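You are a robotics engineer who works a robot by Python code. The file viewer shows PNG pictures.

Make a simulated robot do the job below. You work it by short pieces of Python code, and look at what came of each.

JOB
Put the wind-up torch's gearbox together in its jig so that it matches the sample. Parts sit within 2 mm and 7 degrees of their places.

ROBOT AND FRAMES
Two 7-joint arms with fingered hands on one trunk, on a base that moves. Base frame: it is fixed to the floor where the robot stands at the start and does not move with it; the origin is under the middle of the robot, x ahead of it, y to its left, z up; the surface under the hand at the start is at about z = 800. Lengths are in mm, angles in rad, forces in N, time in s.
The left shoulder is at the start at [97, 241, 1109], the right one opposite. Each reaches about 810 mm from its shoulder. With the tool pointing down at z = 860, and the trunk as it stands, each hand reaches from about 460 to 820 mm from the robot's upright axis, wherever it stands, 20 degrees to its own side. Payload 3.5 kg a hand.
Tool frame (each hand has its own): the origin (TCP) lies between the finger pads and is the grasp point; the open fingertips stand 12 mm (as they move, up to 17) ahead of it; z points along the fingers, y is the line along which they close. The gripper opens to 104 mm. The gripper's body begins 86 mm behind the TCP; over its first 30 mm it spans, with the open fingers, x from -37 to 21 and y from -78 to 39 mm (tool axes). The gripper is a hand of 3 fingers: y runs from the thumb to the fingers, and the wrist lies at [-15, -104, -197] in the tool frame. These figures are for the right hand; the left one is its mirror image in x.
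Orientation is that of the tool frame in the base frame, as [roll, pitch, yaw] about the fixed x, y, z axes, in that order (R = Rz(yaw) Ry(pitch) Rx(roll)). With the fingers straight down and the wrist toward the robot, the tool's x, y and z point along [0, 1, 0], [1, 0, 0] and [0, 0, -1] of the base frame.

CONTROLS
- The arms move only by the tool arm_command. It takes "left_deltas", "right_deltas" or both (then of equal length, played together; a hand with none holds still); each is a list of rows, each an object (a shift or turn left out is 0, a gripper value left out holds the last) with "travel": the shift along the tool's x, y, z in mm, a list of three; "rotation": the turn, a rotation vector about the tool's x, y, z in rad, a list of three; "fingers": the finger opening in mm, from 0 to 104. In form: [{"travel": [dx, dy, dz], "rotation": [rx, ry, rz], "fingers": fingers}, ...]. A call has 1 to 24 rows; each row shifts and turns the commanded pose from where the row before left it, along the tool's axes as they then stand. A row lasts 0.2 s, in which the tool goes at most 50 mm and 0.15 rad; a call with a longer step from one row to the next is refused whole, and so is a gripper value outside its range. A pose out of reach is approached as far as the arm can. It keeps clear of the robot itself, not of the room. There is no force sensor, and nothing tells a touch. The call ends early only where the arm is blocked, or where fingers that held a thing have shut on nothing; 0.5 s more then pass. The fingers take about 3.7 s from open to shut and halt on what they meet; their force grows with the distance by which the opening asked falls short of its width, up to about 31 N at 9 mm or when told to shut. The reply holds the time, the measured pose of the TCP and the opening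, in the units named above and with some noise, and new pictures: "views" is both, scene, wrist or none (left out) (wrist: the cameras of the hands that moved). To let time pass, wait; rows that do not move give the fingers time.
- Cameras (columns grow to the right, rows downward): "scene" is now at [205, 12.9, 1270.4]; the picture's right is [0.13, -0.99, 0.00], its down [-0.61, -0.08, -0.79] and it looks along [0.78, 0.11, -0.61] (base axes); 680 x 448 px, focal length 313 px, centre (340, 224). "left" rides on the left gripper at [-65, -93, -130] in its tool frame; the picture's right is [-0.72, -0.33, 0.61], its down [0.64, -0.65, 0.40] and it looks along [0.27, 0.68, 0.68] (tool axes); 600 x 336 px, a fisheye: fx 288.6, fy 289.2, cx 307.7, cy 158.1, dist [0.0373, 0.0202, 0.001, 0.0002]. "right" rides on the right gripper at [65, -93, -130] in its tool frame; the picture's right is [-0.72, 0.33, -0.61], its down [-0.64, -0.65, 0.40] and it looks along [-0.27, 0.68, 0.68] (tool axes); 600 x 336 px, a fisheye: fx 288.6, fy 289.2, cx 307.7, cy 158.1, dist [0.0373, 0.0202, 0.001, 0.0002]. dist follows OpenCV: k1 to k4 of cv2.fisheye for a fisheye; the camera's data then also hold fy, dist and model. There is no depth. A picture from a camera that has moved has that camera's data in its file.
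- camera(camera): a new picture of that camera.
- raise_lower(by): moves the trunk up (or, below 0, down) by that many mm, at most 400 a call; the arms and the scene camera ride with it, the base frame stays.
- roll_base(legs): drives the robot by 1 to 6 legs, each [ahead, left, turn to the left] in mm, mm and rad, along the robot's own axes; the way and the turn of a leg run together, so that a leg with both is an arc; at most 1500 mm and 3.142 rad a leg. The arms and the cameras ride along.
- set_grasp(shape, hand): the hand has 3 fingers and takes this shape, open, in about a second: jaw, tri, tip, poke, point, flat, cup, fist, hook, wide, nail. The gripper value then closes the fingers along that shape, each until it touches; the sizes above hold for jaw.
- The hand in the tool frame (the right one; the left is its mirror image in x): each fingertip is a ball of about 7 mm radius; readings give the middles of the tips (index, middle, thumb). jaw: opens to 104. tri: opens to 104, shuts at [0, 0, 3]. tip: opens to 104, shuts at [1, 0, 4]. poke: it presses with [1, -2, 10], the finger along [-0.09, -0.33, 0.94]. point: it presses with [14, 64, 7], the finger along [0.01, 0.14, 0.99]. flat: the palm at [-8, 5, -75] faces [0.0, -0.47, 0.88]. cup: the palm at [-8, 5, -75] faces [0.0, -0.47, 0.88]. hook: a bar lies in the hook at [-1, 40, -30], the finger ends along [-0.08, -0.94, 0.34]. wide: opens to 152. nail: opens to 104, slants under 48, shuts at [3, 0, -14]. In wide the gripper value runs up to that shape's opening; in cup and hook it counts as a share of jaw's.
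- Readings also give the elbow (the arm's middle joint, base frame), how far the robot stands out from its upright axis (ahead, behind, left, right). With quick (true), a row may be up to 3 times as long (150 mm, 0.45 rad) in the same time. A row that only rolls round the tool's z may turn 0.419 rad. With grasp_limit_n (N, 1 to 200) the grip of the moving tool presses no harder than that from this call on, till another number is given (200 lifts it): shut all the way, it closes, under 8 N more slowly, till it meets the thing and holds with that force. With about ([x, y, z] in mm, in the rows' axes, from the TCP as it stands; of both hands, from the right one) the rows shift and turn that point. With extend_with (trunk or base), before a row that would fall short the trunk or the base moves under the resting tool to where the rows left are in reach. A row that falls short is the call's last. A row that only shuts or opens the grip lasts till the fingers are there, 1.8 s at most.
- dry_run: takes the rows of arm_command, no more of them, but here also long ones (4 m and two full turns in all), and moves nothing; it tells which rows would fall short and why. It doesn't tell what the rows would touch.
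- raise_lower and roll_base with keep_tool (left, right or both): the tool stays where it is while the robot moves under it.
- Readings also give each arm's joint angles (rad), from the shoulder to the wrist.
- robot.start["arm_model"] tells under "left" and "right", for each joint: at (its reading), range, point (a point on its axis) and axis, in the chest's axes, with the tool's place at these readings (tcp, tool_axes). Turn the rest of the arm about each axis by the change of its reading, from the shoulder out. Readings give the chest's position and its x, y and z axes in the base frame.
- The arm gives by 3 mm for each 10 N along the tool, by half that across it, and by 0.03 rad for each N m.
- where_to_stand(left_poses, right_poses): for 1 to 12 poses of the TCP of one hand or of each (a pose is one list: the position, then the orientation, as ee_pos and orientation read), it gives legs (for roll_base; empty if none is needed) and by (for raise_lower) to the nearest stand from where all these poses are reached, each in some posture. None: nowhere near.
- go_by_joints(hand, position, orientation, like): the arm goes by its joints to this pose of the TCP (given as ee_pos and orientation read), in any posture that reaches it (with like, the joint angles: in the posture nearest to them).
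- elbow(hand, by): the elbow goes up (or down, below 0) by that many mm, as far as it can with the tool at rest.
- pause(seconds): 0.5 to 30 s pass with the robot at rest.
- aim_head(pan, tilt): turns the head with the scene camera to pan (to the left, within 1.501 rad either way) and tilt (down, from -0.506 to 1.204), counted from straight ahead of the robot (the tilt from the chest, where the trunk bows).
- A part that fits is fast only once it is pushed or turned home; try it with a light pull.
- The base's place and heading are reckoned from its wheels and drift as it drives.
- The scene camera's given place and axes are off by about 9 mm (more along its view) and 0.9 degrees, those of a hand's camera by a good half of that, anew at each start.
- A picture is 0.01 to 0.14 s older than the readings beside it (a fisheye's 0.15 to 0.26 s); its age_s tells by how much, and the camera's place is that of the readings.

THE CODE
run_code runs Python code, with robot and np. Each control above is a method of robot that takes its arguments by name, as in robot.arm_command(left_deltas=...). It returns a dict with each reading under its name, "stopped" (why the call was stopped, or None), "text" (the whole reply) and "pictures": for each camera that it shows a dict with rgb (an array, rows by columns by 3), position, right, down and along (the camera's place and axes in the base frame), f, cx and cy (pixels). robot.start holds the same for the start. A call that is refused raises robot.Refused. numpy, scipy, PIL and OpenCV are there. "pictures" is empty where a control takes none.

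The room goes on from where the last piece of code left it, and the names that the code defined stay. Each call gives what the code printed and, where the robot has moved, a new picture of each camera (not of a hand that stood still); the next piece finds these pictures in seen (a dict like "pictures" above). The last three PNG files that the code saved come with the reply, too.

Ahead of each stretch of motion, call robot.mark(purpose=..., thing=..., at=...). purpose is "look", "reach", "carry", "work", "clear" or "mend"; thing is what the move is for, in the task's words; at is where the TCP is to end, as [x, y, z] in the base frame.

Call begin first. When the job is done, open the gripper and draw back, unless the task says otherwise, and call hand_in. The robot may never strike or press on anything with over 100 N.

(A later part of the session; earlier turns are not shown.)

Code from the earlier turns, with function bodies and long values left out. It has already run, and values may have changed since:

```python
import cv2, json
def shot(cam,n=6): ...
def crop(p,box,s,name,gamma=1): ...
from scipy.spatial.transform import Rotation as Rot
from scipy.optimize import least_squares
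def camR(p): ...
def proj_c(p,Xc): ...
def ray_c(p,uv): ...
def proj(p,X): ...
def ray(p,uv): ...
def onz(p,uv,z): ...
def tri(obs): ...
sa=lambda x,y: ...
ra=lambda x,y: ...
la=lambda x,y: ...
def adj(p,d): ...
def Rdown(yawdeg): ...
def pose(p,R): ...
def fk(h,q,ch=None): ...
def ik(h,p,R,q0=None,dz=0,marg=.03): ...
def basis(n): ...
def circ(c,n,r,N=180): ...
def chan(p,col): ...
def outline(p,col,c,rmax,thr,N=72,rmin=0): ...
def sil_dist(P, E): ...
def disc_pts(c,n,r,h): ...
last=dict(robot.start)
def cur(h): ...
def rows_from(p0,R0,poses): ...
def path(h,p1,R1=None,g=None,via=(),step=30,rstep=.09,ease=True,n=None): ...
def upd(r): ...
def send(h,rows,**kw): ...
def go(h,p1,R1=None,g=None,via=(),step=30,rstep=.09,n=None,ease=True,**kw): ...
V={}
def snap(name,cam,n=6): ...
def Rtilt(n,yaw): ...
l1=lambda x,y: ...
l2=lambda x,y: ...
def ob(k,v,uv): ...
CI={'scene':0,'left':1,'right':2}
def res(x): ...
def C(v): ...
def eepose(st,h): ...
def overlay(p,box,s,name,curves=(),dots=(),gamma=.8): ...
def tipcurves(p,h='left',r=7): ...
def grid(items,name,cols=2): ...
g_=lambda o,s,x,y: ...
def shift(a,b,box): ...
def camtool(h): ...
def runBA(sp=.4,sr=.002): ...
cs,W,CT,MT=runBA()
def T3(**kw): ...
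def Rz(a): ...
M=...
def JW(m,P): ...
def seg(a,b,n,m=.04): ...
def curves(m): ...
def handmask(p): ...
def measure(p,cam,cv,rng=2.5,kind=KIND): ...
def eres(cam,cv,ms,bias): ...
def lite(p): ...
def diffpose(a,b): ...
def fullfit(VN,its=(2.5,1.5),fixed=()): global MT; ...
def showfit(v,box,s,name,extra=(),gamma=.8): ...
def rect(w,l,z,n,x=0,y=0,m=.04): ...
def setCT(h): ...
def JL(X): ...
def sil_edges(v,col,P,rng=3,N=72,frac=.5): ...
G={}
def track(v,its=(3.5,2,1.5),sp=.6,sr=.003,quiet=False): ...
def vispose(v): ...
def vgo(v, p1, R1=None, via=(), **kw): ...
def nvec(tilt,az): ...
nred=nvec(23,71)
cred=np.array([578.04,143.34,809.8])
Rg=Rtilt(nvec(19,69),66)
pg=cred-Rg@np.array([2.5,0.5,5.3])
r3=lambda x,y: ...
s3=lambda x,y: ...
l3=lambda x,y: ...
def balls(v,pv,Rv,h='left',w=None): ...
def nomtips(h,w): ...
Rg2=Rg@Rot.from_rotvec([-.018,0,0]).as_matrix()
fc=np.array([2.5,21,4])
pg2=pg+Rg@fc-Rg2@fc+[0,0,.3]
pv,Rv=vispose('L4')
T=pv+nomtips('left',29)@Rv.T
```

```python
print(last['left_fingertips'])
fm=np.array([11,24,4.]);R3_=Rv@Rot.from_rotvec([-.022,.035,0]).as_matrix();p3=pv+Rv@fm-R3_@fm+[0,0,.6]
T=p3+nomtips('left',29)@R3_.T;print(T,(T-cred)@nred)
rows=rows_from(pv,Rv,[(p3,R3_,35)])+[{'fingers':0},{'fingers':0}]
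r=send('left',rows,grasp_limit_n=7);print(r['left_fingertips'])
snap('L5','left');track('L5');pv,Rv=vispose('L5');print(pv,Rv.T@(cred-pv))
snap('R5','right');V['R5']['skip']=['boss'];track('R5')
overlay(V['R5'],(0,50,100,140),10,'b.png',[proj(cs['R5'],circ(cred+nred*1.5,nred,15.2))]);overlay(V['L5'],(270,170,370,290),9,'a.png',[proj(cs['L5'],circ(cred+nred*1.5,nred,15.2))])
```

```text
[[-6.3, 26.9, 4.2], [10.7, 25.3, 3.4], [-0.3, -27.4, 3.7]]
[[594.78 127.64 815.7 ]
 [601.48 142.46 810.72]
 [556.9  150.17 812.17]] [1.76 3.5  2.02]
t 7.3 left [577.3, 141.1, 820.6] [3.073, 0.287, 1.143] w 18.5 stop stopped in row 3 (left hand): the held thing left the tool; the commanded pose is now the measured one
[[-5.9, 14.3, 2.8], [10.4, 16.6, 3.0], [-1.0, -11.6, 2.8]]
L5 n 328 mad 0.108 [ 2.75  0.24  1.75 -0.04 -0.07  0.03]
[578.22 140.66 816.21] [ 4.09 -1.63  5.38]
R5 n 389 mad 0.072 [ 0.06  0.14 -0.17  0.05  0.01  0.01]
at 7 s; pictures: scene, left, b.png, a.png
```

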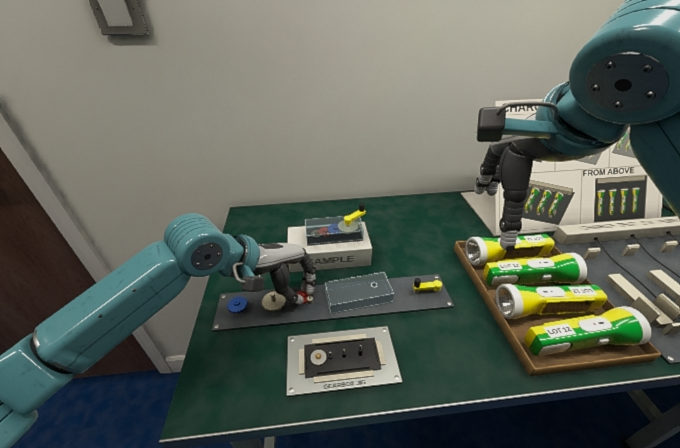

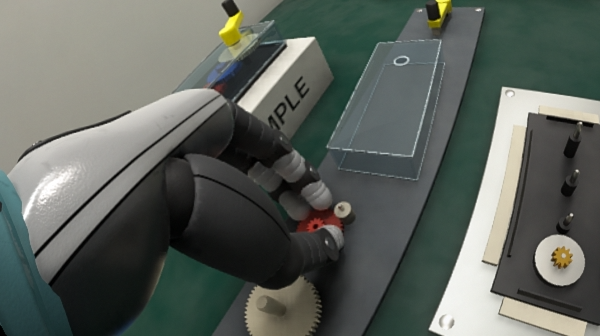

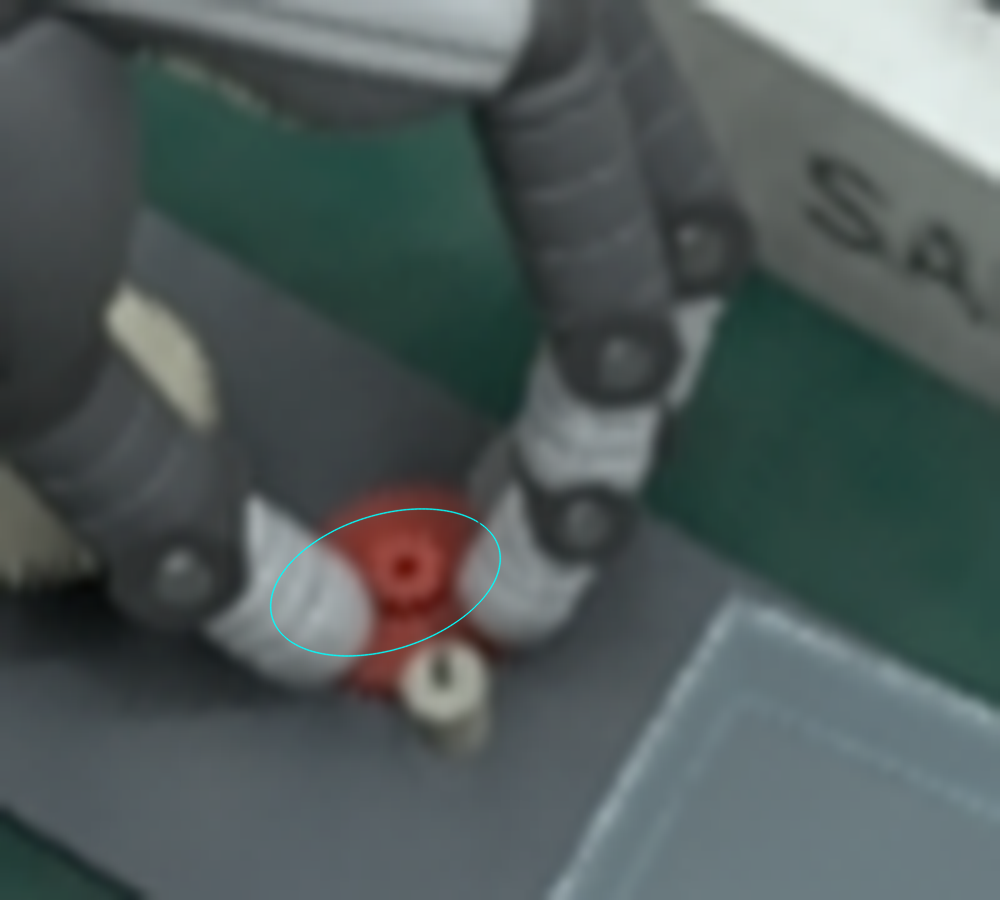

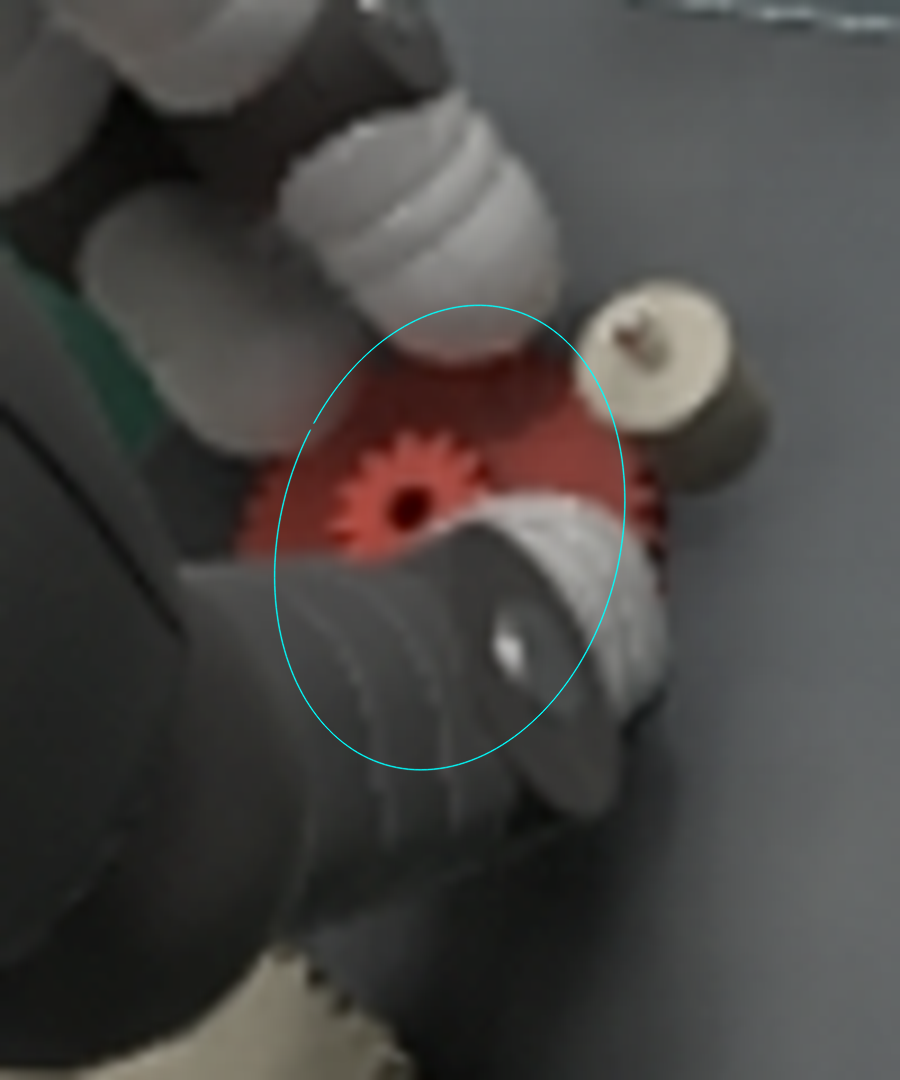

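```python
print([ (r['taken']) for r in V['L5']['reads']],V['L5']['age_s'],V['L5']['noise'],V['L4']['noise'],V['L3']['noise'])
def rest(s=.5):
    r=robot.pause(seconds=s);upd(r);return r
r=rest();print(r['t'],r['left_ee_pos'],r['left_orientation'],r['left_gripper_width'],r['left_fingertips'])
snap('L6','left');track('L6');pv,Rv=vispose('L6');print(pv)
snap('R6','right');V['R6']['skip']=['boss'];track('R6')
snap('S6','scene');V['S6']['skip']=['boss'];track('S6')
overlay(V['R6'],(0,50,100,140),10,'b.png');overlay(V['L6'],(270,170,370,290),9,'a.png');overlay(V['S6'],(250,250,340,320),12,'c.png')
```

```text
['', '', '', '', '', ''] 0.213 3.1176908144005635 3.407452741103886 3.2002591518904002
7.8 [577.3, 141.0, 820.6] [3.076, 0.29, 1.147] 20.7 [[-6.1, 15.6, 2.5], [10.4, 16.6, 3.0], [-0.2, -13.9, 2.1]]
L6 n 329 mad 0.110 [ 2.35  0.29  1.65 -0.02 -0.1  -0.01]
[578.42 140.85 816.41]
R6 n 391 mad 0.068 [-0.15  0.06  0.09  0.04  0.01  0.01]
S6 n 469 mad 0.118 [ 0.1   0.03 -0.05  0.01 -0.01 -0.02]
at 8 s; pictures: scene, b.png, a.png, c.png
```

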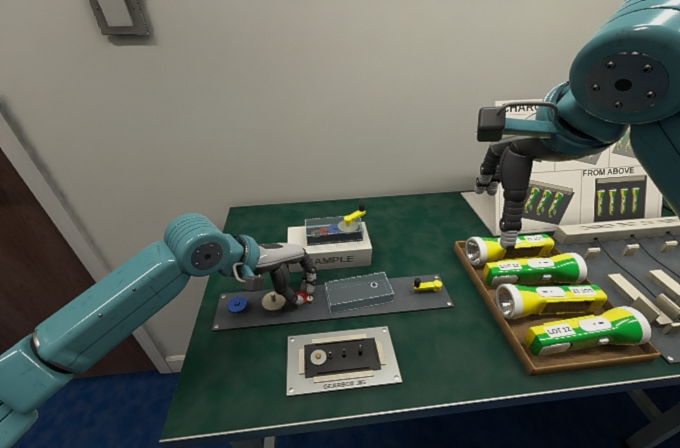

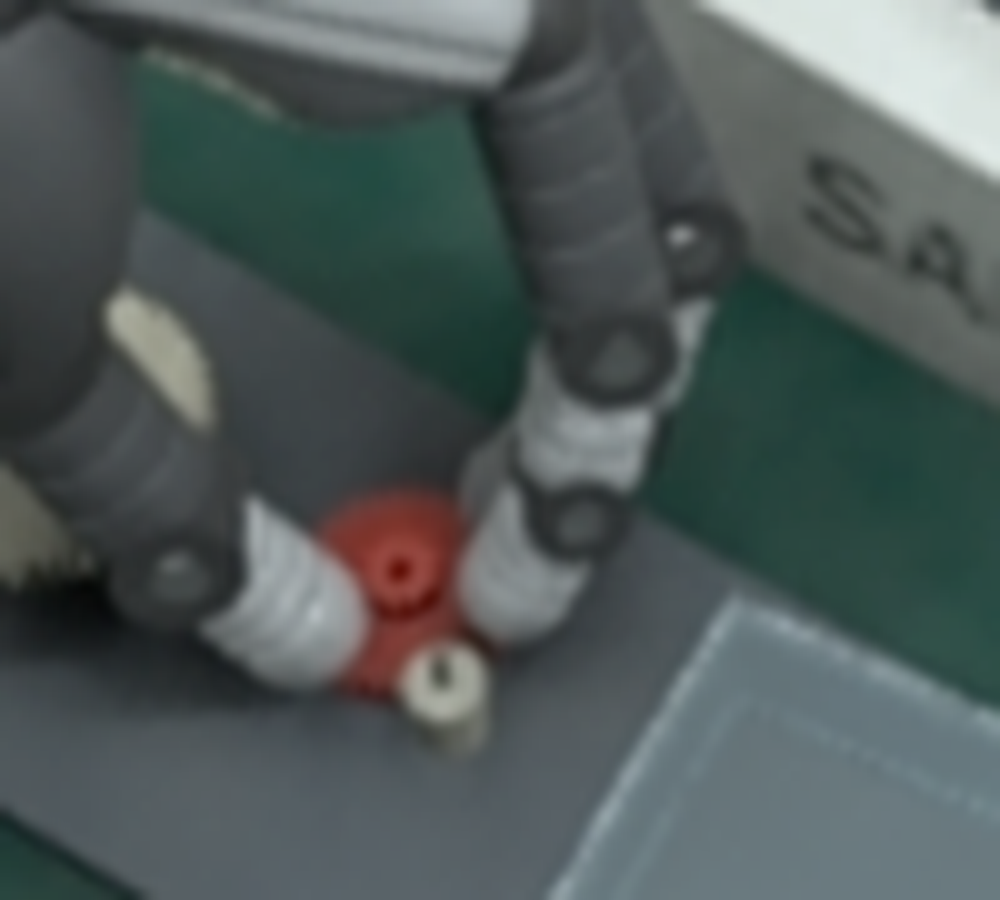

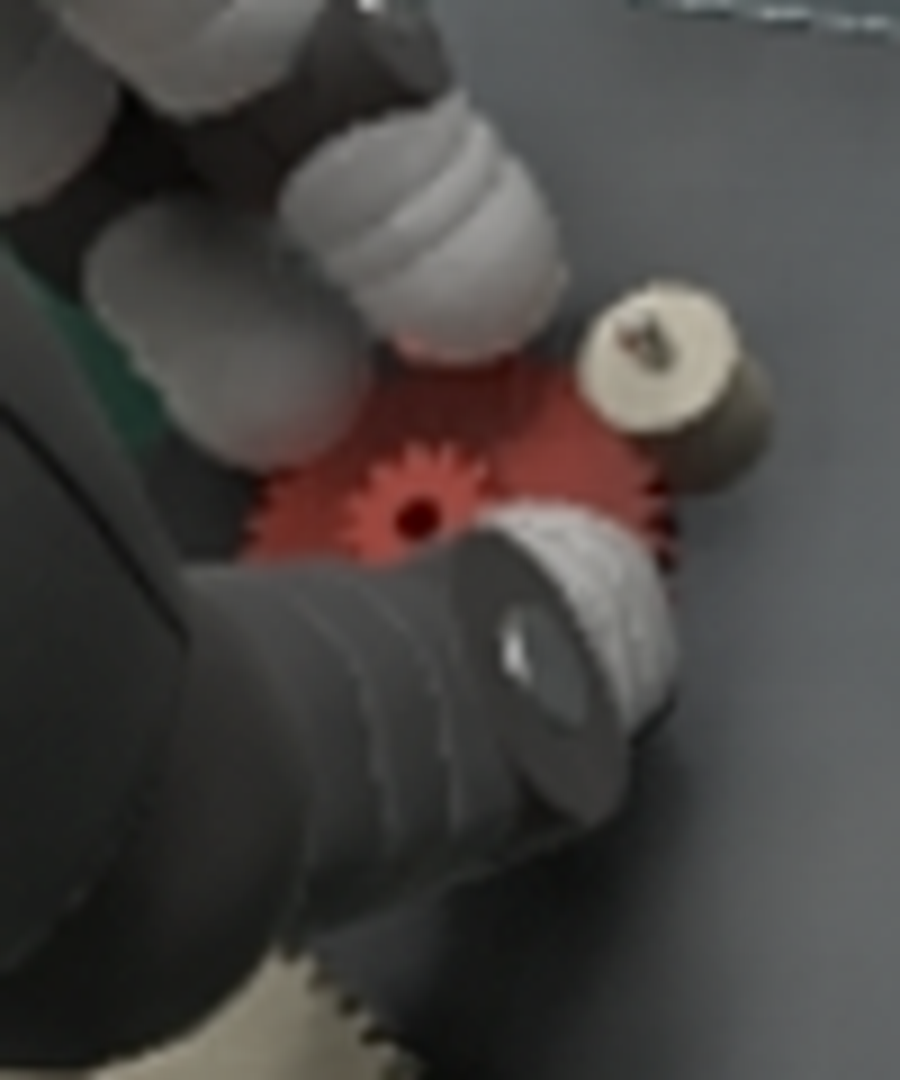

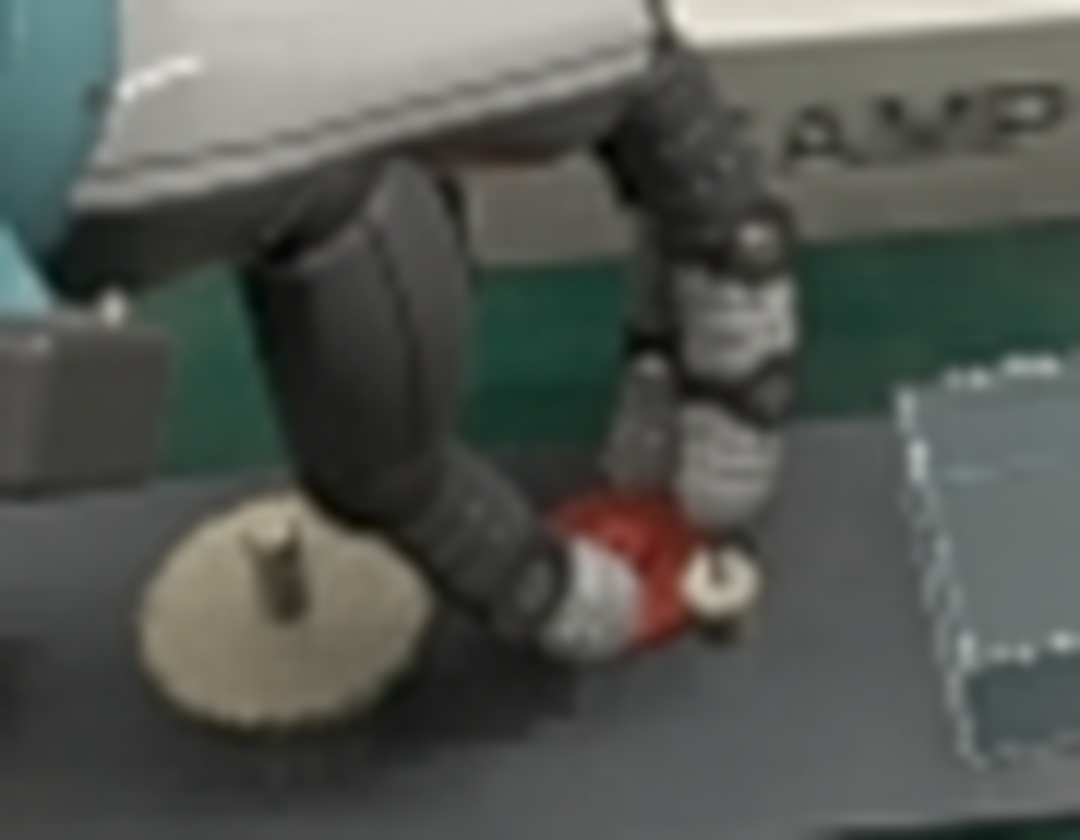

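```python
X,e=tri([(cs['L6'],g_((270,170),9,418,518)),(cs['R6'],g_((0,50),10,399,570))]);print(X,e)
print(pv+np.array(last['left_fingertips'])@Rv.T)
def gearcurves(v,c,n,r,hp=5.5): return [proj(cs[v],circ(c+np.array(n)*d,n,rr)) for d,rr in((1.5,r),(-1.5,r),(hp,5.6),(hp,1.7))]
c=X-[0,0,5.5]
overlay(V['R6'],(15,90,65,135),20,'b.png',gearcurves('R6',c,[0,0,1],15.2),gamma=.6);overlay(V['L6'],(285,190,365,260),13,'a.png',gearcurves('L6',c,[0,0,1],15.2),gamma=.6);overlay(V['S6'],(280,275,325,315),22,'c.png',gearcurves('S6',c,[0,0,1],15.2),gamma=.6)
```

```text
[580.75 144.1  810.87] [array([0.1, 0. ]), array([ 0. , -0.1])]
[[590.17 128.65 816.73]
 [597.58 142.53 811.63]
 [565.48 145.56 813.58]]
at 8 s; pictures: b.png, a.png, c.png
```

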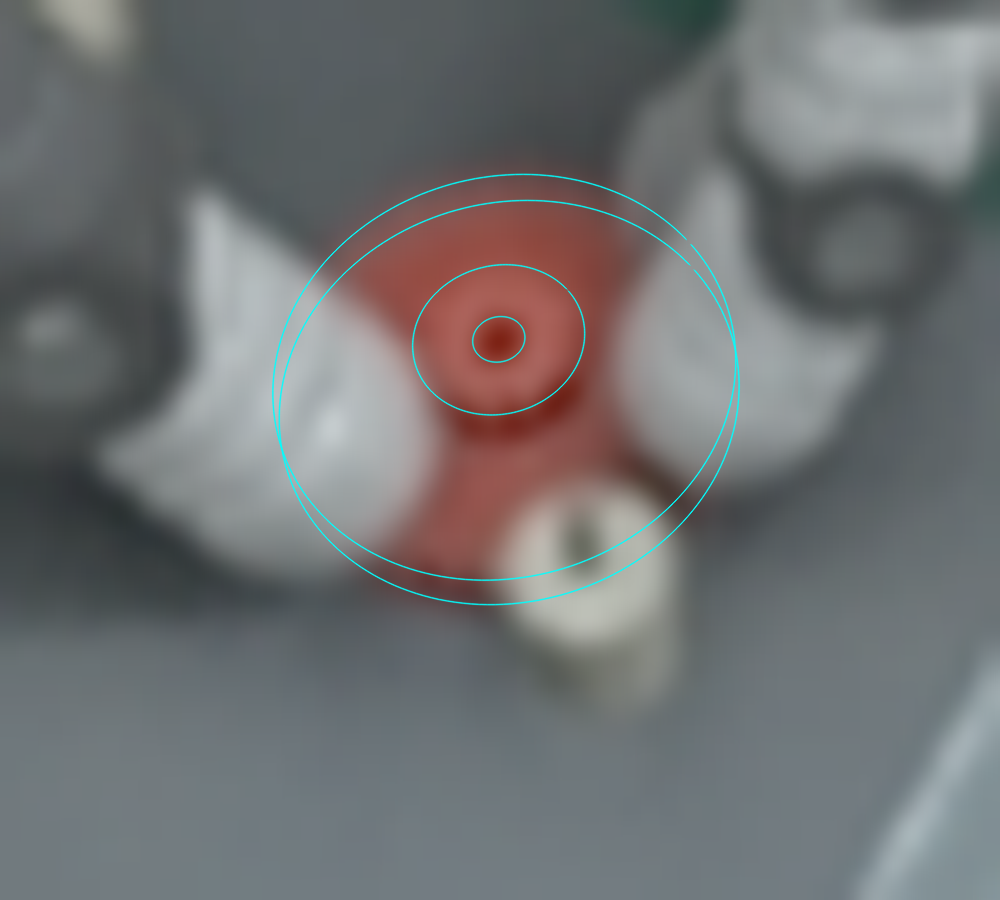

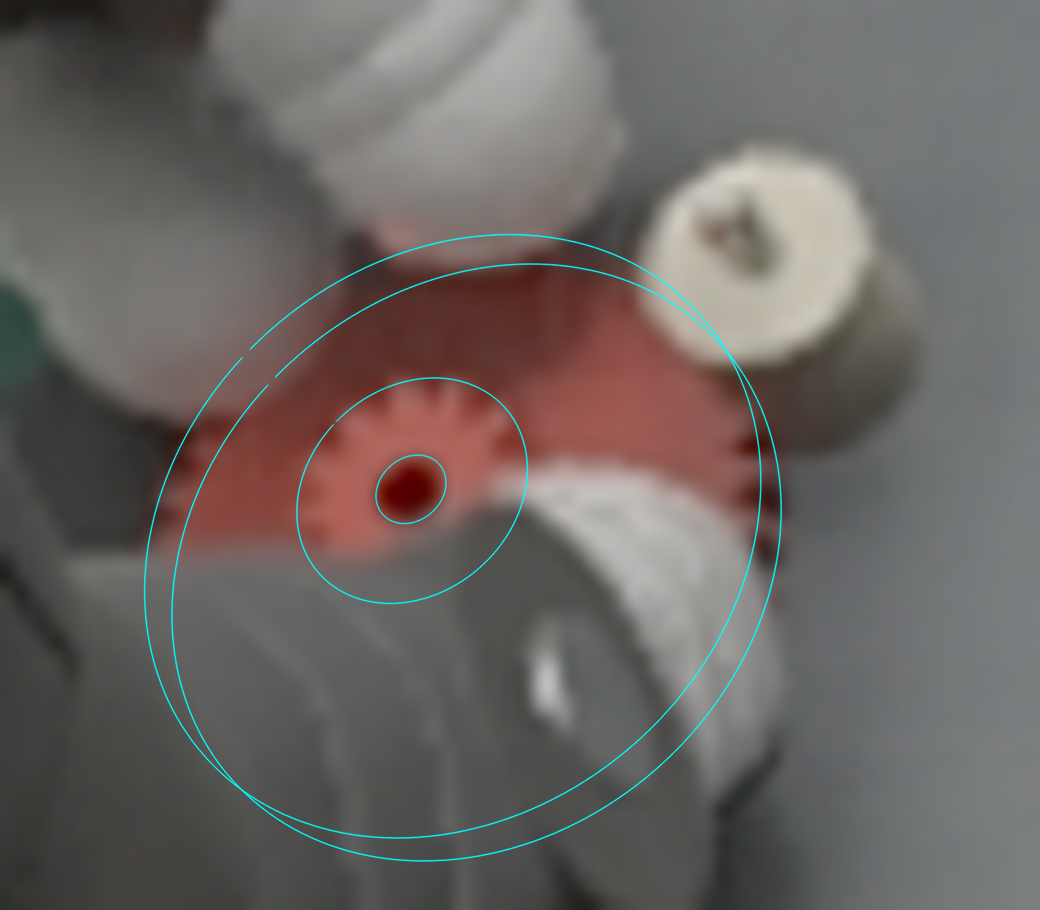

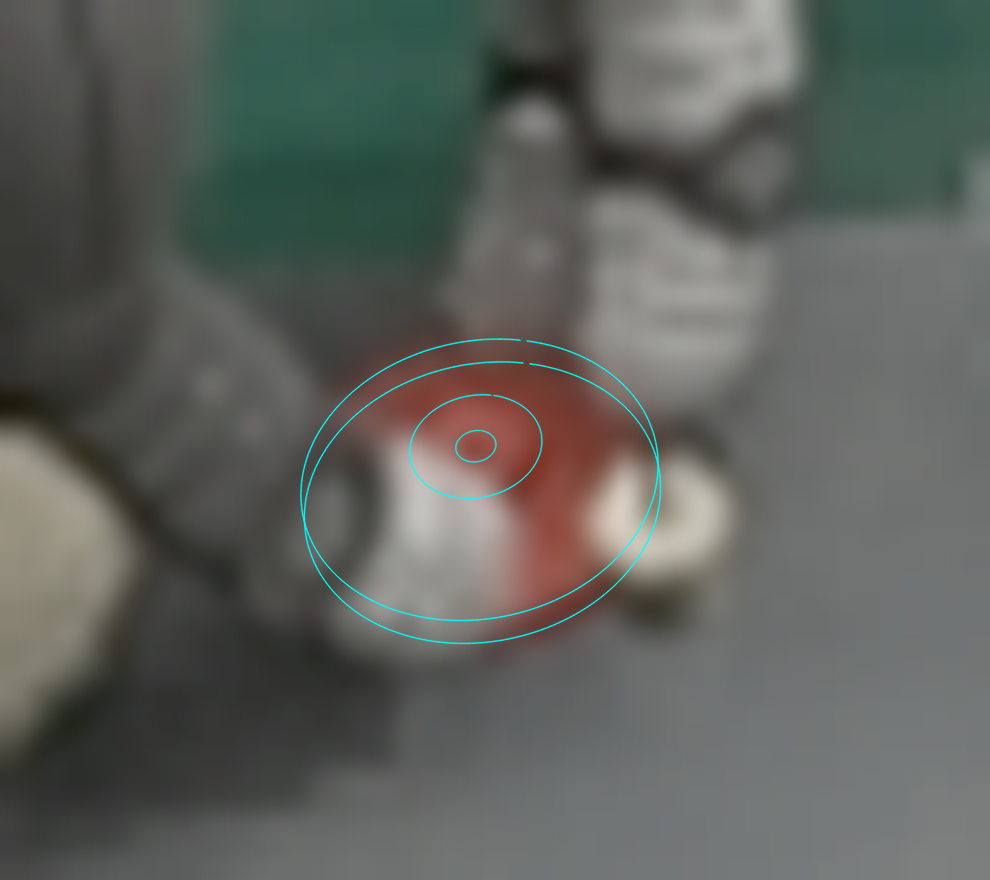

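```python
cred=X-[0,0,5.5]
robot.mark(purpose='mend',thing='red gear',at=[float(cred[0]),float(cred[1]),812.])
vgo('L6',[cred[0]-2,cred[1]-2,852],Rdown(80),via=[pv+[0,2,25]],g=45,step=12)
r=robot.set_grasp(shape='nail',hand='left');upd(r);print(r['left_fingertips'],r['left_gripper_width'],r['left_ee_pos'])
snap('L7','left');track('L7');pv,Rv=vispose('L7');print(pv-last['left_ee_pos'])
vgo('L7',[cred[0]-.5,cred[1]-2,838],Rdown(80),g=41,n=8);print(last['left_fingertips'])
snap('L8','left');track('L8');pv,Rv=vispose('L8');print(pv-last['left_ee_pos'])
snap('R8','right');V['R8']['skip']=['boss'];track('R8')
snap('S8','scene');V['S8']['skip']=['boss'];track('S8')
overlay(V['R8'],(0,40,100,140),10,'b.png');overlay(V['L8'],(230,120,400,310),6,'a.png');overlay(V['S8'],(250,240,340,320),12,'c.png')
```

```text
t 9.2 left [578.1, 143.3, 856.0] [3.139, 0.001, 1.397] w 42.9 stop None
[[-1.5, 57.1, 2.4], [9.3, -3.1, -44.5], [0.4, -58.9, 1.9]] 96.5 [578.1, 143.5, 855.9]
L7 n 303 mad 0.123 [ 3.63  0.05 -0.47  0.1  -0.21  0.05]
[ 0.7  -1.16 -3.8 ]
t 12.6 left [579.7, 143.3, 840.8] [-3.134, 0.004, 1.395] w 40.7 stop None
[[-1.2, 27.7, -13.8], [9.2, -4.0, -46.5], [-0.8, -27.7, -15.5]]
L8 n 288 mad 0.124 [ 3.28 -2.82 -0.24  0.14 -0.04 -0.  ]
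[ 0.44 -1.87 -2.58]
R8 n 385 mad 0.073 [ 0.03  0.11 -0.12  0.04  0.02  0.01]
S8 n 460 mad 0.118 [ 0.24  0.12 -0.14  0.02 -0.02 -0.01]
at 13 s; pictures: scene, left, b.png, a.png, c.png
```

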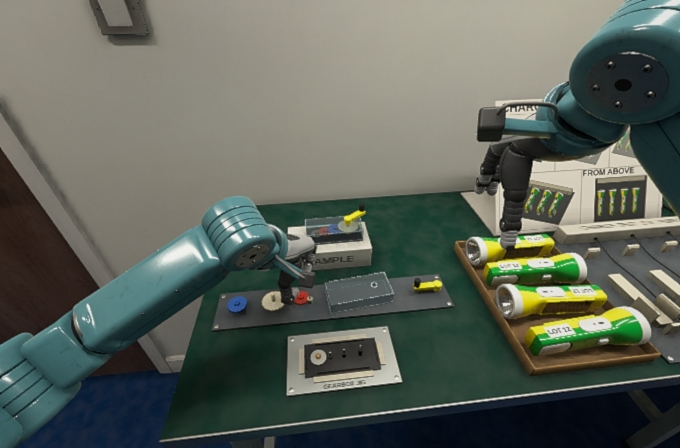

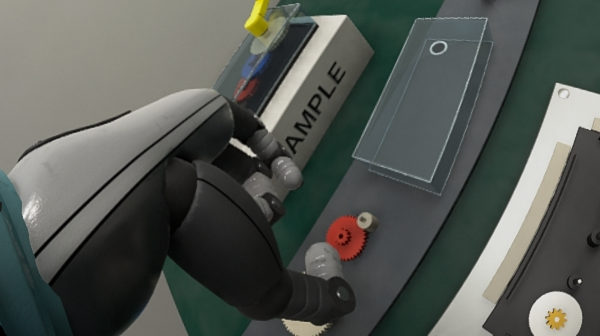

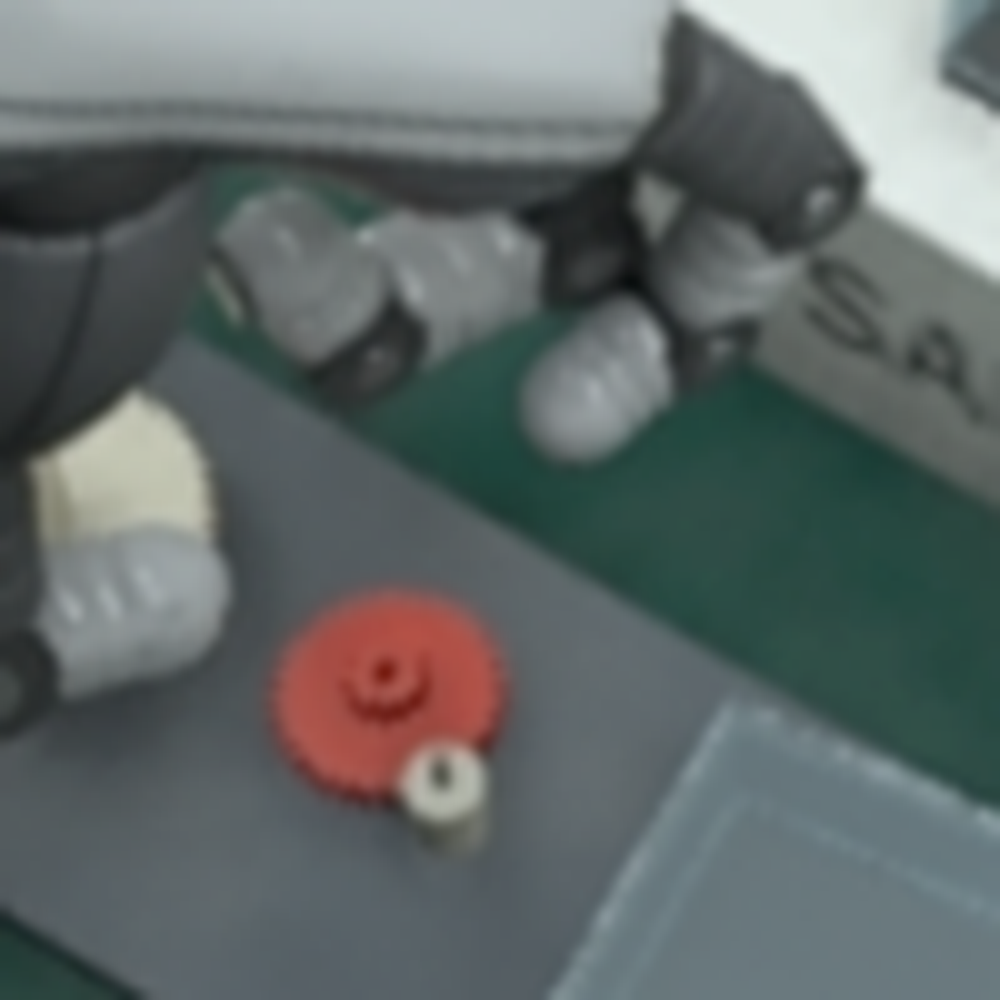

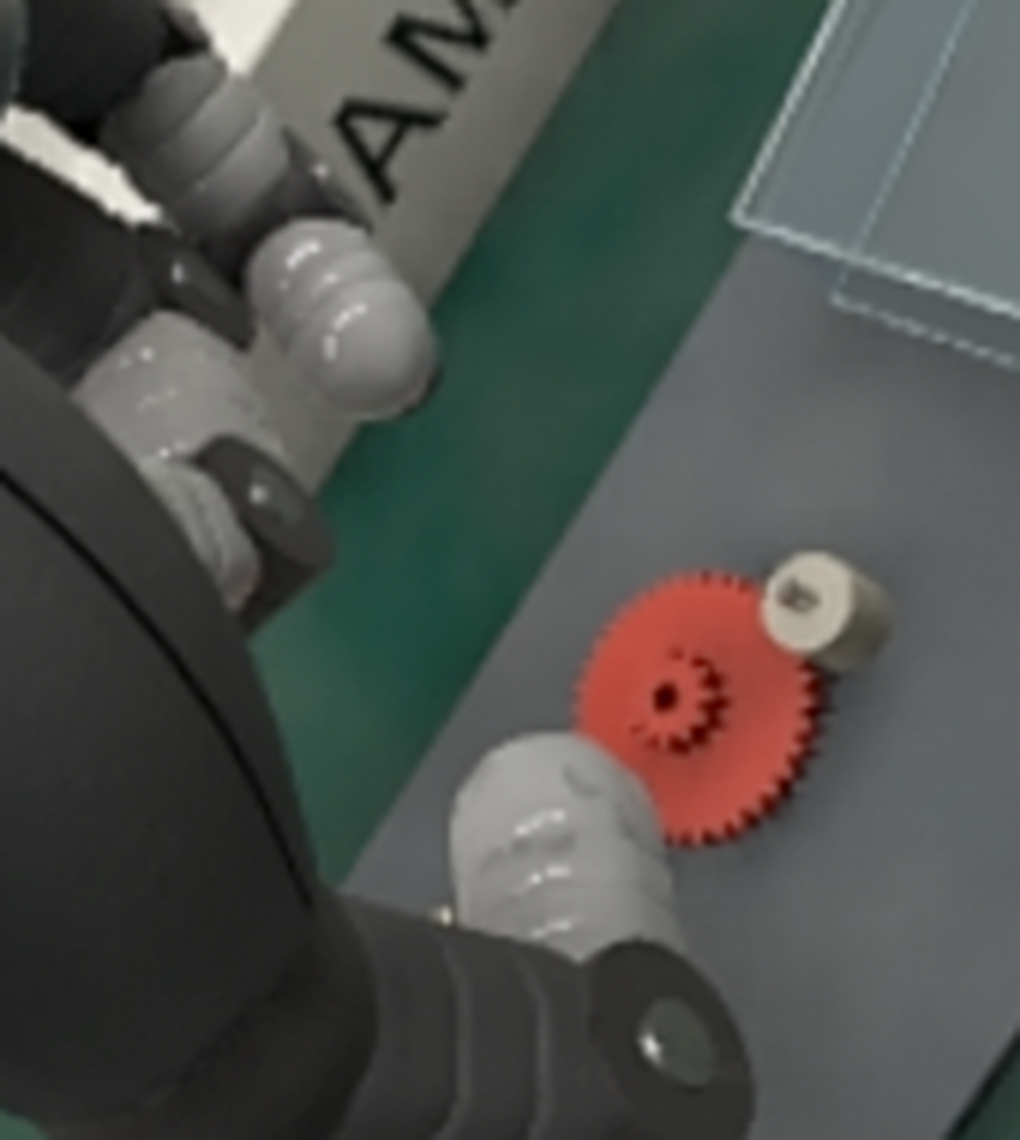

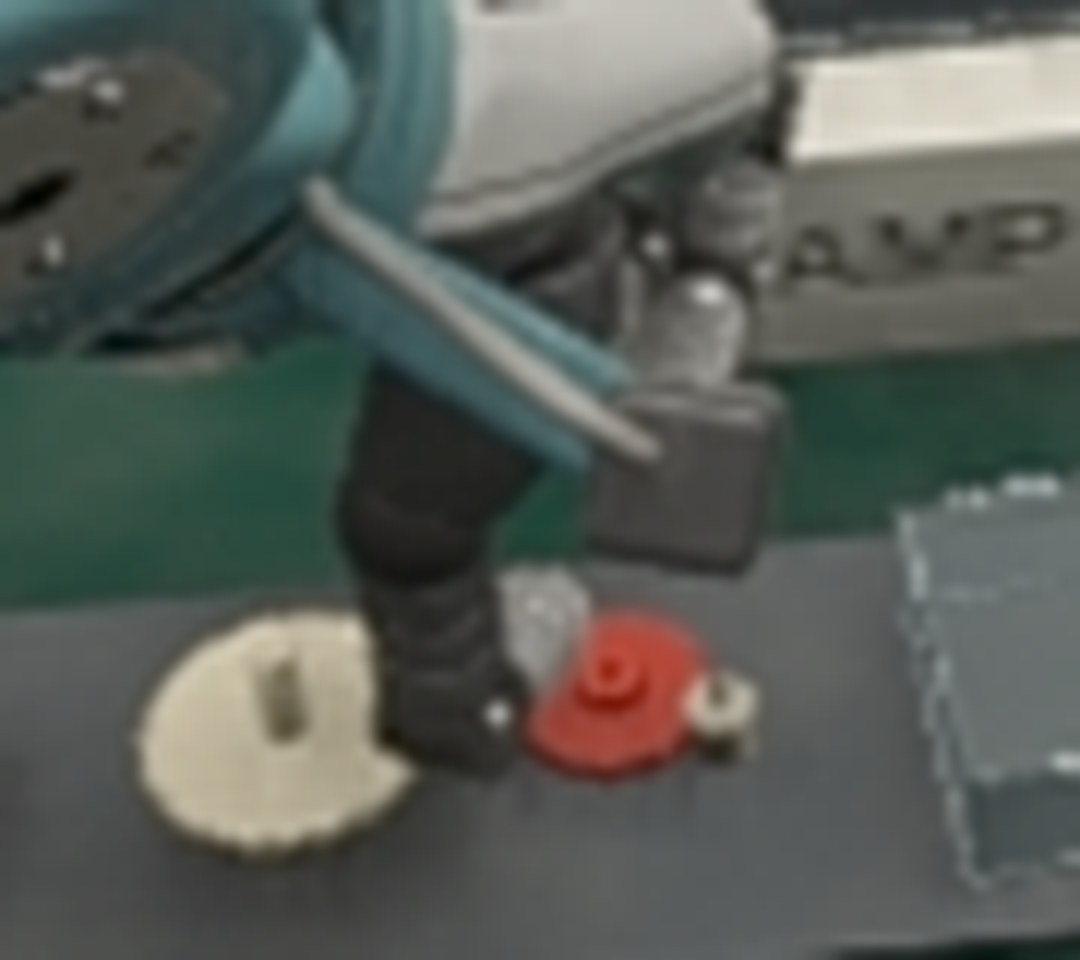

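```python
def tips(st,h):
    if st[h+'_shape']=='jaw': return nomtips(h,st[h+'_gripper_width'])
    return np.array(st[h+'_fingertips'],float)
def handmask(p):
    H,Wd=p['rgb'].shape[:2];mk=np.zeros((H,Wd),np.uint8)
    if p['cam']!='scene':
        h=p['cam'];T=proj(CT[h],tips(p['state'],h));fx=(lambda q:q) if h=='left' else (lambda q:(615-q[0],q[1]))
        cv2.fillPoly(mk,[np.array([fx(q) for q in [(0,150),(120,100),(220,80),(245,120),(250,175),(300,250),(290,336),(0,336)]],np.int32)],1)
        I=lambda q:tuple(int(v) for v in q)
        if p['state'][h+'_shape']=='nail':
            K=proj(CT[h],tips(p['state'],h)[2]+[0,-22,-4])[0]
            for t,b,r in ((T[0],fx((235,110)),17),((272,208),fx((230,140)),17),(T[2],K,22),(K,fx((270,290)),27)): cv2.line(mk,I(t),I(b),1,2*r)
        else:
            for t,b,r in ((T[0],(235,110),16),(T[1],(230,140),15),(T[2],(270,280),22)): cv2.line(mk,I(t),I(fx(b)),1,2*r)
    for P in p.get('occ',[]): cv2.fillPoly(mk,[cv2.convexHull(np.array(P,np.int32))],1)
    return mk
def fullfit(VN,its=(1.5,),fixed=('jx','jy','ja','pz','pl')):
    # scene shape and free camera poses; the jig plate fixes the frame
    keys=[k for k in M if k not in fixed];nk=len(keys);base={v:lite(cs[v]) for v in VN};m0=np.array([M[k] for k in keys])
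    x=np.r_[m0,np.zeros(6*len(VN))]
    def unp(x): return {**M,**dict(zip(keys,x[:nk]))},{v:adj(base[v],x[nk+6*i:][:6]) for i,v in enumerate(VN)}
    for rng in its:
        m,cc=unp(x);cv=curves(m);MS={v:measure(V[v],cc[v],cv,rng) for v in VN}
        def f(x):
            m,cc=unp(x);cv=curves(m)
            return np.concatenate([eres(cc[v],cv,MS[v],m['e%d'%CI[V[v]['cam']]])/.3 for v in VN]+[(x[:nk]-m0)/3,(x[nk:].reshape(-1,6)/([2]*3+[.004]*3)).ravel()])
        s=least_squares(f,x,x_scale='jac',loss='cauchy',max_nfev=15);x=s.x
    m,cc=unp(x);M.update(m);cv=curves(M)
    for i,v in enumerate(VN):
        cs[v]={**V[v],**cc[v]};V[v]['ms']=MS[v];r=eres(cc[v],cv,MS[v],m['e%d'%CI[V[v]['cam']]])
        print(v,len(r),'mad %.3f'%np.median(abs(r)),x[nk+6*i:][:6]*[1,1,1,57.3,57.3,57.3],(vispose(v)[0]-V[v]['state'][V[v]['cam']+'_ee_pos'],np.degrees(Rot.from_matrix(vispose(v)[1]@eepose(V[v]['state'],V[v]['cam'])[1].T).as_rotvec())) if v[0]!='S' else '')
    print({k:round(float(v*(57.296 if k[1]=='a' else 1)),2) for k,v in M.items()})
fullfit(['S0','R0','L0','L1','L2','L3','L4','L6','L7','L8','R8','S8'])
pv,Rv=vispose('L8')
l8=lambda x,y:(cs['L8'],g_((230,120),6,x,y));r8=lambda x,y:(cs['R8'],g_((0,40),10,x,y));s8=lambda x,y:(cs['S8'],g_((250,240),12,x,y))
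for nm,o in dict(hole=[l8(665,697),r8(385,672),s8(610,671)],index=[l8(365,347),r8(578,407)],thumb=[l8(550,830),r8(163,592)],tk=[l8(675,1043),r8(-3,690),s8(500,720)],ik=[l8(322,178),r8(722,350)]).items():
    X,e=tri(o);print(nm,X,e,Rv.T@(X-pv))
    if nm=='hole': cred=X-[0,0,5.5]
print([Rv.T@(onz(*r8(870,175),z)[0]-pv) for z in(870,880,890)])
```

```text
S0 485 mad 0.105 [-0.39 -0.64  0.   -0.06  0.04 -0.01] 
R0 401 mad 0.071 [ 0.22 -0.36  0.26 -0.07 -0.04 -0.01] (array([-0.93, -1.04,  2.34]), array([ 0.01,  0.05, -0.  ]))
L0 402 mad 0.076 [-0.48 -0.14  0.38 -0.01  0.07  0.01] (array([ 0.5 ,  0.68, -2.31]), array([-0.07, -0.  , -0.05]))
L1 475 mad 0.096 [-0.41 -0.02  0.32 -0.01  0.09 -0.01] (array([ 0.35,  1.74, -1.79]), array([-0.01,  0.1 ,  0.03]))
L2 401 mad 0.078 [-0.26  0.03  0.2  -0.    0.07 -0.02] (array([ 0.78,  0.08, -2.18]), array([-0.06,  0.1 , -0.05]))
L3 356 mad 0.086 [-0.2   0.1   0.14  0.01  0.06 -0.04] (array([ 1.96,  0.77, -2.05]), array([-0.13,  0.07,  0.08]))
L4 337 mad 0.099 [-0.17  0.11  0.14  0.02  0.06 -0.04] (array([ 0.85, -0.3 , -2.59]), array([ 0.03,  0.34, -0.1 ]))
L6 330 mad 0.098 [-0.12  0.13  0.12  0.03  0.04 -0.03] (array([ 1.19, -0.17, -4.31]), array([ 0.04, -0.03, -0.1 ]))
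L7 305 mad 0.094 [-0.16  0.05  0.16  0.02  0.06 -0.02] (array([ 0.8 , -1.15, -3.93]), array([-0.01, -0.14, -0.01]))
L8 298 mad 0.104 [-0.13 -0.01  0.06  0.    0.04 -0.01] (array([ 0.49, -1.86, -2.61]), array([ 0.01, -0.09, -0.03]))
R8 384 mad 0.080 [ 0.17 -0.42  0.22 -0.07 -0.03 -0.02] (array([-1.01, -0.97,  2.44]), array([-0.  ,  0.03, -0.01]))
S8 459 mad 0.113 [ 0.1  -0.26 -0.01 -0.02 -0.    0.01] 
{'jx': 473.01, 'jy': 54.0, 'ja': 14.24, 'pw': 47.88, 'pl': 85.22, 'pz': 801.72, 'bx': 0.03, 'by': -0.01, 'bw': 27.8, 'bl': 58.89, 'bz': 805.6, 'tx': 585.33, 'ty': 82.31, 'ta': 14.22, 'tw': 40.24, 'tl': 216.15, 'tz': 801.5, 'mu': 0.11, 'mv': 36.28, 'mz': 811.2, 'mr': 12.1, 'v1': 18.24, 'v2': -4.13, 'v3': -30.08, 'u1': 0.39, 'u2': 0.08, 'u3': 0.06, 'z1': 812.25, 'z2': 815.74, 'z3': 820.21, 'br': 3.26, 'cx': 599.2, 'cy': 38.92, 'ca': 20.49, 'cw': 27.09, 'cl': 58.27, 'cz': 826.27, 'cb': 804.5, 'hv': -29.95, 'hr': 5.29, 'kx': 712.43, 'ky': 114.61, 'ka': 14.14, 'kw': 45.03, 'kl': 85.32, 'kz': 845.11, 'e0': 0.24, 'e1': 0.15, 'e2': 0.17}
hole [579.41 145.23 810.54] [array([0.2, 0.2]), array([ 0. , -0.1]), array([ 0., -0.])] [ 3.7  -1.27 27.64]
index [606.26 135.3  852.25] [array([ 0.4, -0. ]), array([-0. , -0.2])] [ -1.52  26.65 -14.21]
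thumb [553.3  145.73 853.49] [array([-0.3,  0. ]), array([0. , 0.1])] [ -0.55 -27.32 -15.13]
tk [530.96 144.76 858.23] [array([-0.8,  0.3]), array([0.1, 0.3]), array([ 0., -0.])] [ -5.44 -49.17 -19.72]
ik [622.65 127.39 857.06] [array([-0.2,  0. ]), array([0. , 0.1])] [ -6.45  44.15 -19.11]
[array([ -0.2 ,  67.8 , -32.21]), array([ -7.64,  63.02, -42.16]), array([-15.08,  58.25, -52.1 ])]
at 13 s; pictures: none, as the robot has not moved
```

```python
Rn=Rdown(80);pn=np.array([cred[0],cred[1],0])-Rn@[-1.3,-.3,0]
vgo('L8',pn+[0,0,799],Rn,via=[pn+[0,0,825]],step=8)
def look(v,cam='left',n=6):
    snap(v,cam,n)
    if cam=='scene' or V[v]['position'][2]>1120: V[v]['skip']=['boss']
    track(v,sp=2 if cam!='scene' else .6,its=(5,3,2,1.5))
    if cam!='scene':
        pv,Rv=vispose(v);print('  vis',pv,np.degrees(Rot.from_matrix(Rv).as_euler('xyz')),'d',pv-last[cam+'_ee_pos']);return pv,Rv
pv,Rv=look('L9');print(Rv.T@(cred-pv),last['left_fingertips'])
look('R9','right')
overlay(V['R9'],(0,50,100,150),10,'b.png');overlay(V['L9'],(230,130,400,330),6,'a.png')
```

```text
t 14.0 left [579.6, 146.0, 801.5] [3.141, -0.001, 1.397] w 41.3 stop None
L9 n 184 mad 0.116 [ 1.61 -1.67  0.21  0.18  0.03 -0.01]
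  vis [579.57 146.73 798.54] [179.82   0.04  79.89] d [-0.03  0.73 -2.96]
[-1.51  0.13 -6.5 ] [[-1.6, 27.4, -14.0], [9.2, -4.0, -46.5], [-0.8, -27.7, -15.5]]
R9 n 386 mad 0.088 [ 0.14 -0.54  0.27 -0.05 -0.02 -0.04]
  vis [ 560.29 -131.66 1042.66] [-179.9     0.08   90.01] d [-0.81 -0.86  2.36]
at 14 s; pictures: scene, left, b.png, a.png
```

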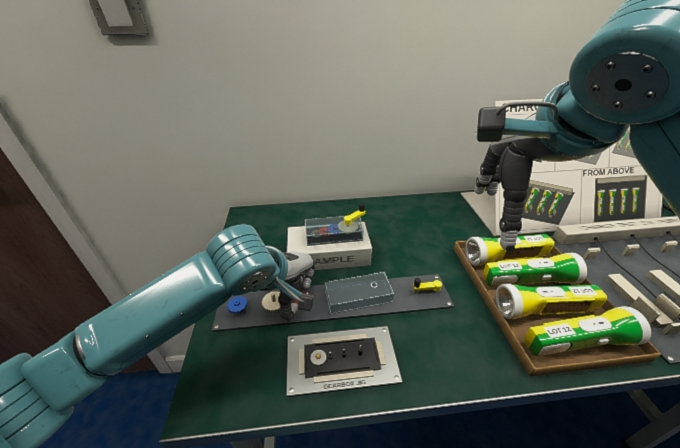

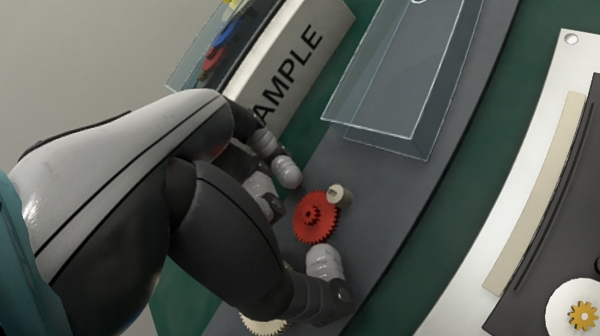

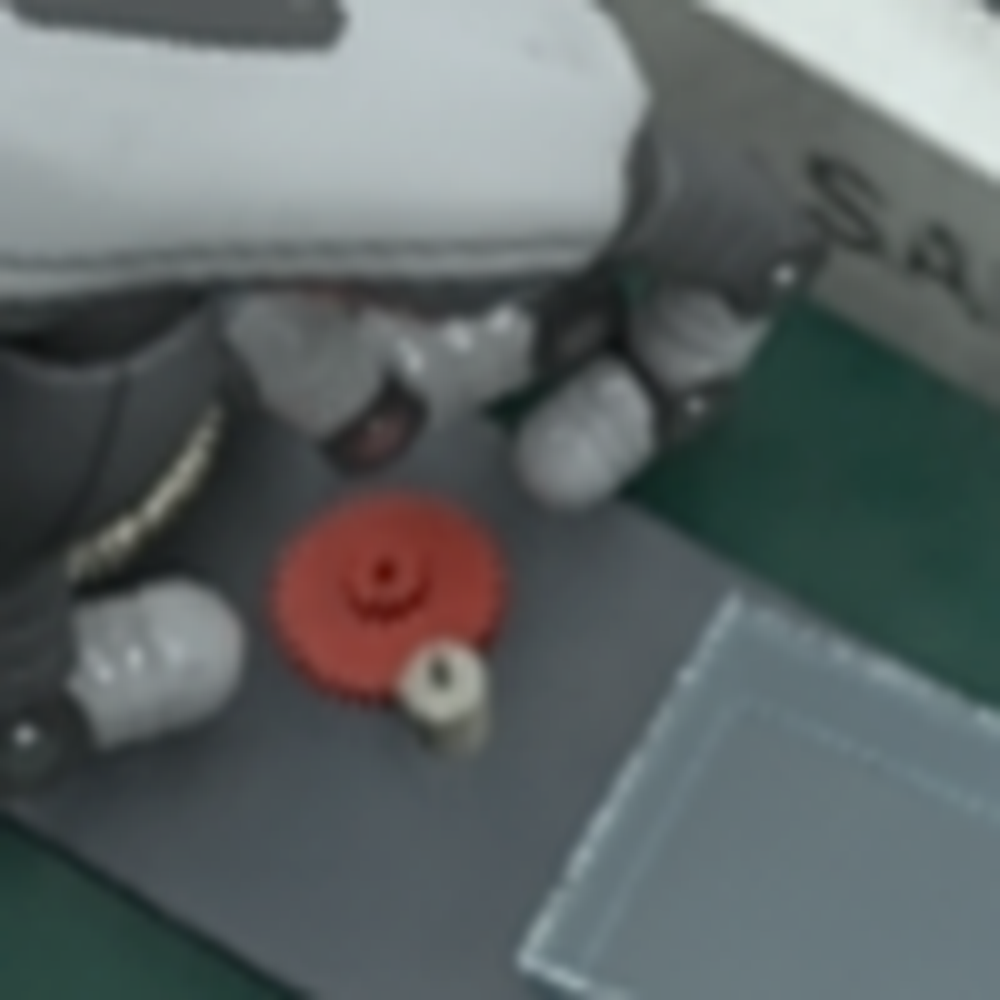

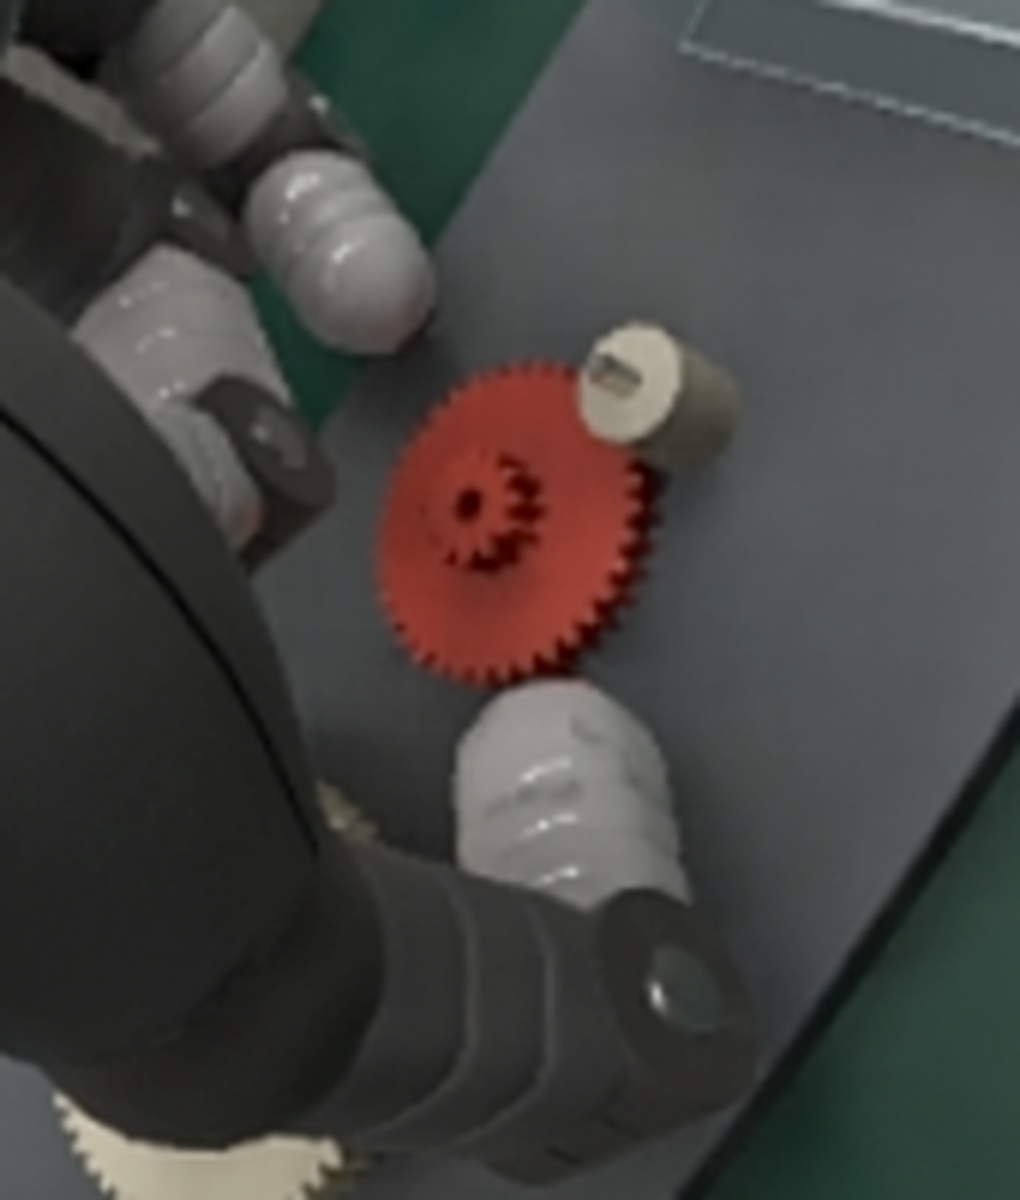

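```python
rows=rows_from(pv,Rv,[(pn+[0,0,795.8],Rv,None),(pn+[0,0,793.8],Rv,None)])+[{'travel':[0,0,0]},{'fingers':0},{'fingers':0}]
r=send('left',rows,grasp_limit_n=5);print(r['left_fingertips'])
pv,Rv=look('L10');look('R10','right')
overlay(V['R10'],(0,70,80,140),12,'b.png');overlay(V['L10'],(265,155,365,285),9,'a.png')
```

```text
t 16.5 left [580.2, 146.7, 798.6] [3.139, 0.0, 1.395] w 22.6 stop None
[[-2.1, 18.2, -14.7], [9.1, -3.2, -53.8], [-1.6, -19.6, -14.6]]
L10 n 177 mad 0.123 [ 1.31 -0.66  1.22  0.09 -0.19  0.08]
  vis [580.95 146.85 795.18] [179.72  -0.05  79.99] d [ 0.75  0.15 -3.42]
R10 n 385 mad 0.082 [ 0.06 -0.54  0.05 -0.04 -0.01 -0.04]
  vis [ 559.88 -131.64 1042.9 ] [-179.93    0.08   90.01] d [-0.92 -0.74  2.5 ]
at 16 s; pictures: scene, left, b.png, a.png
```

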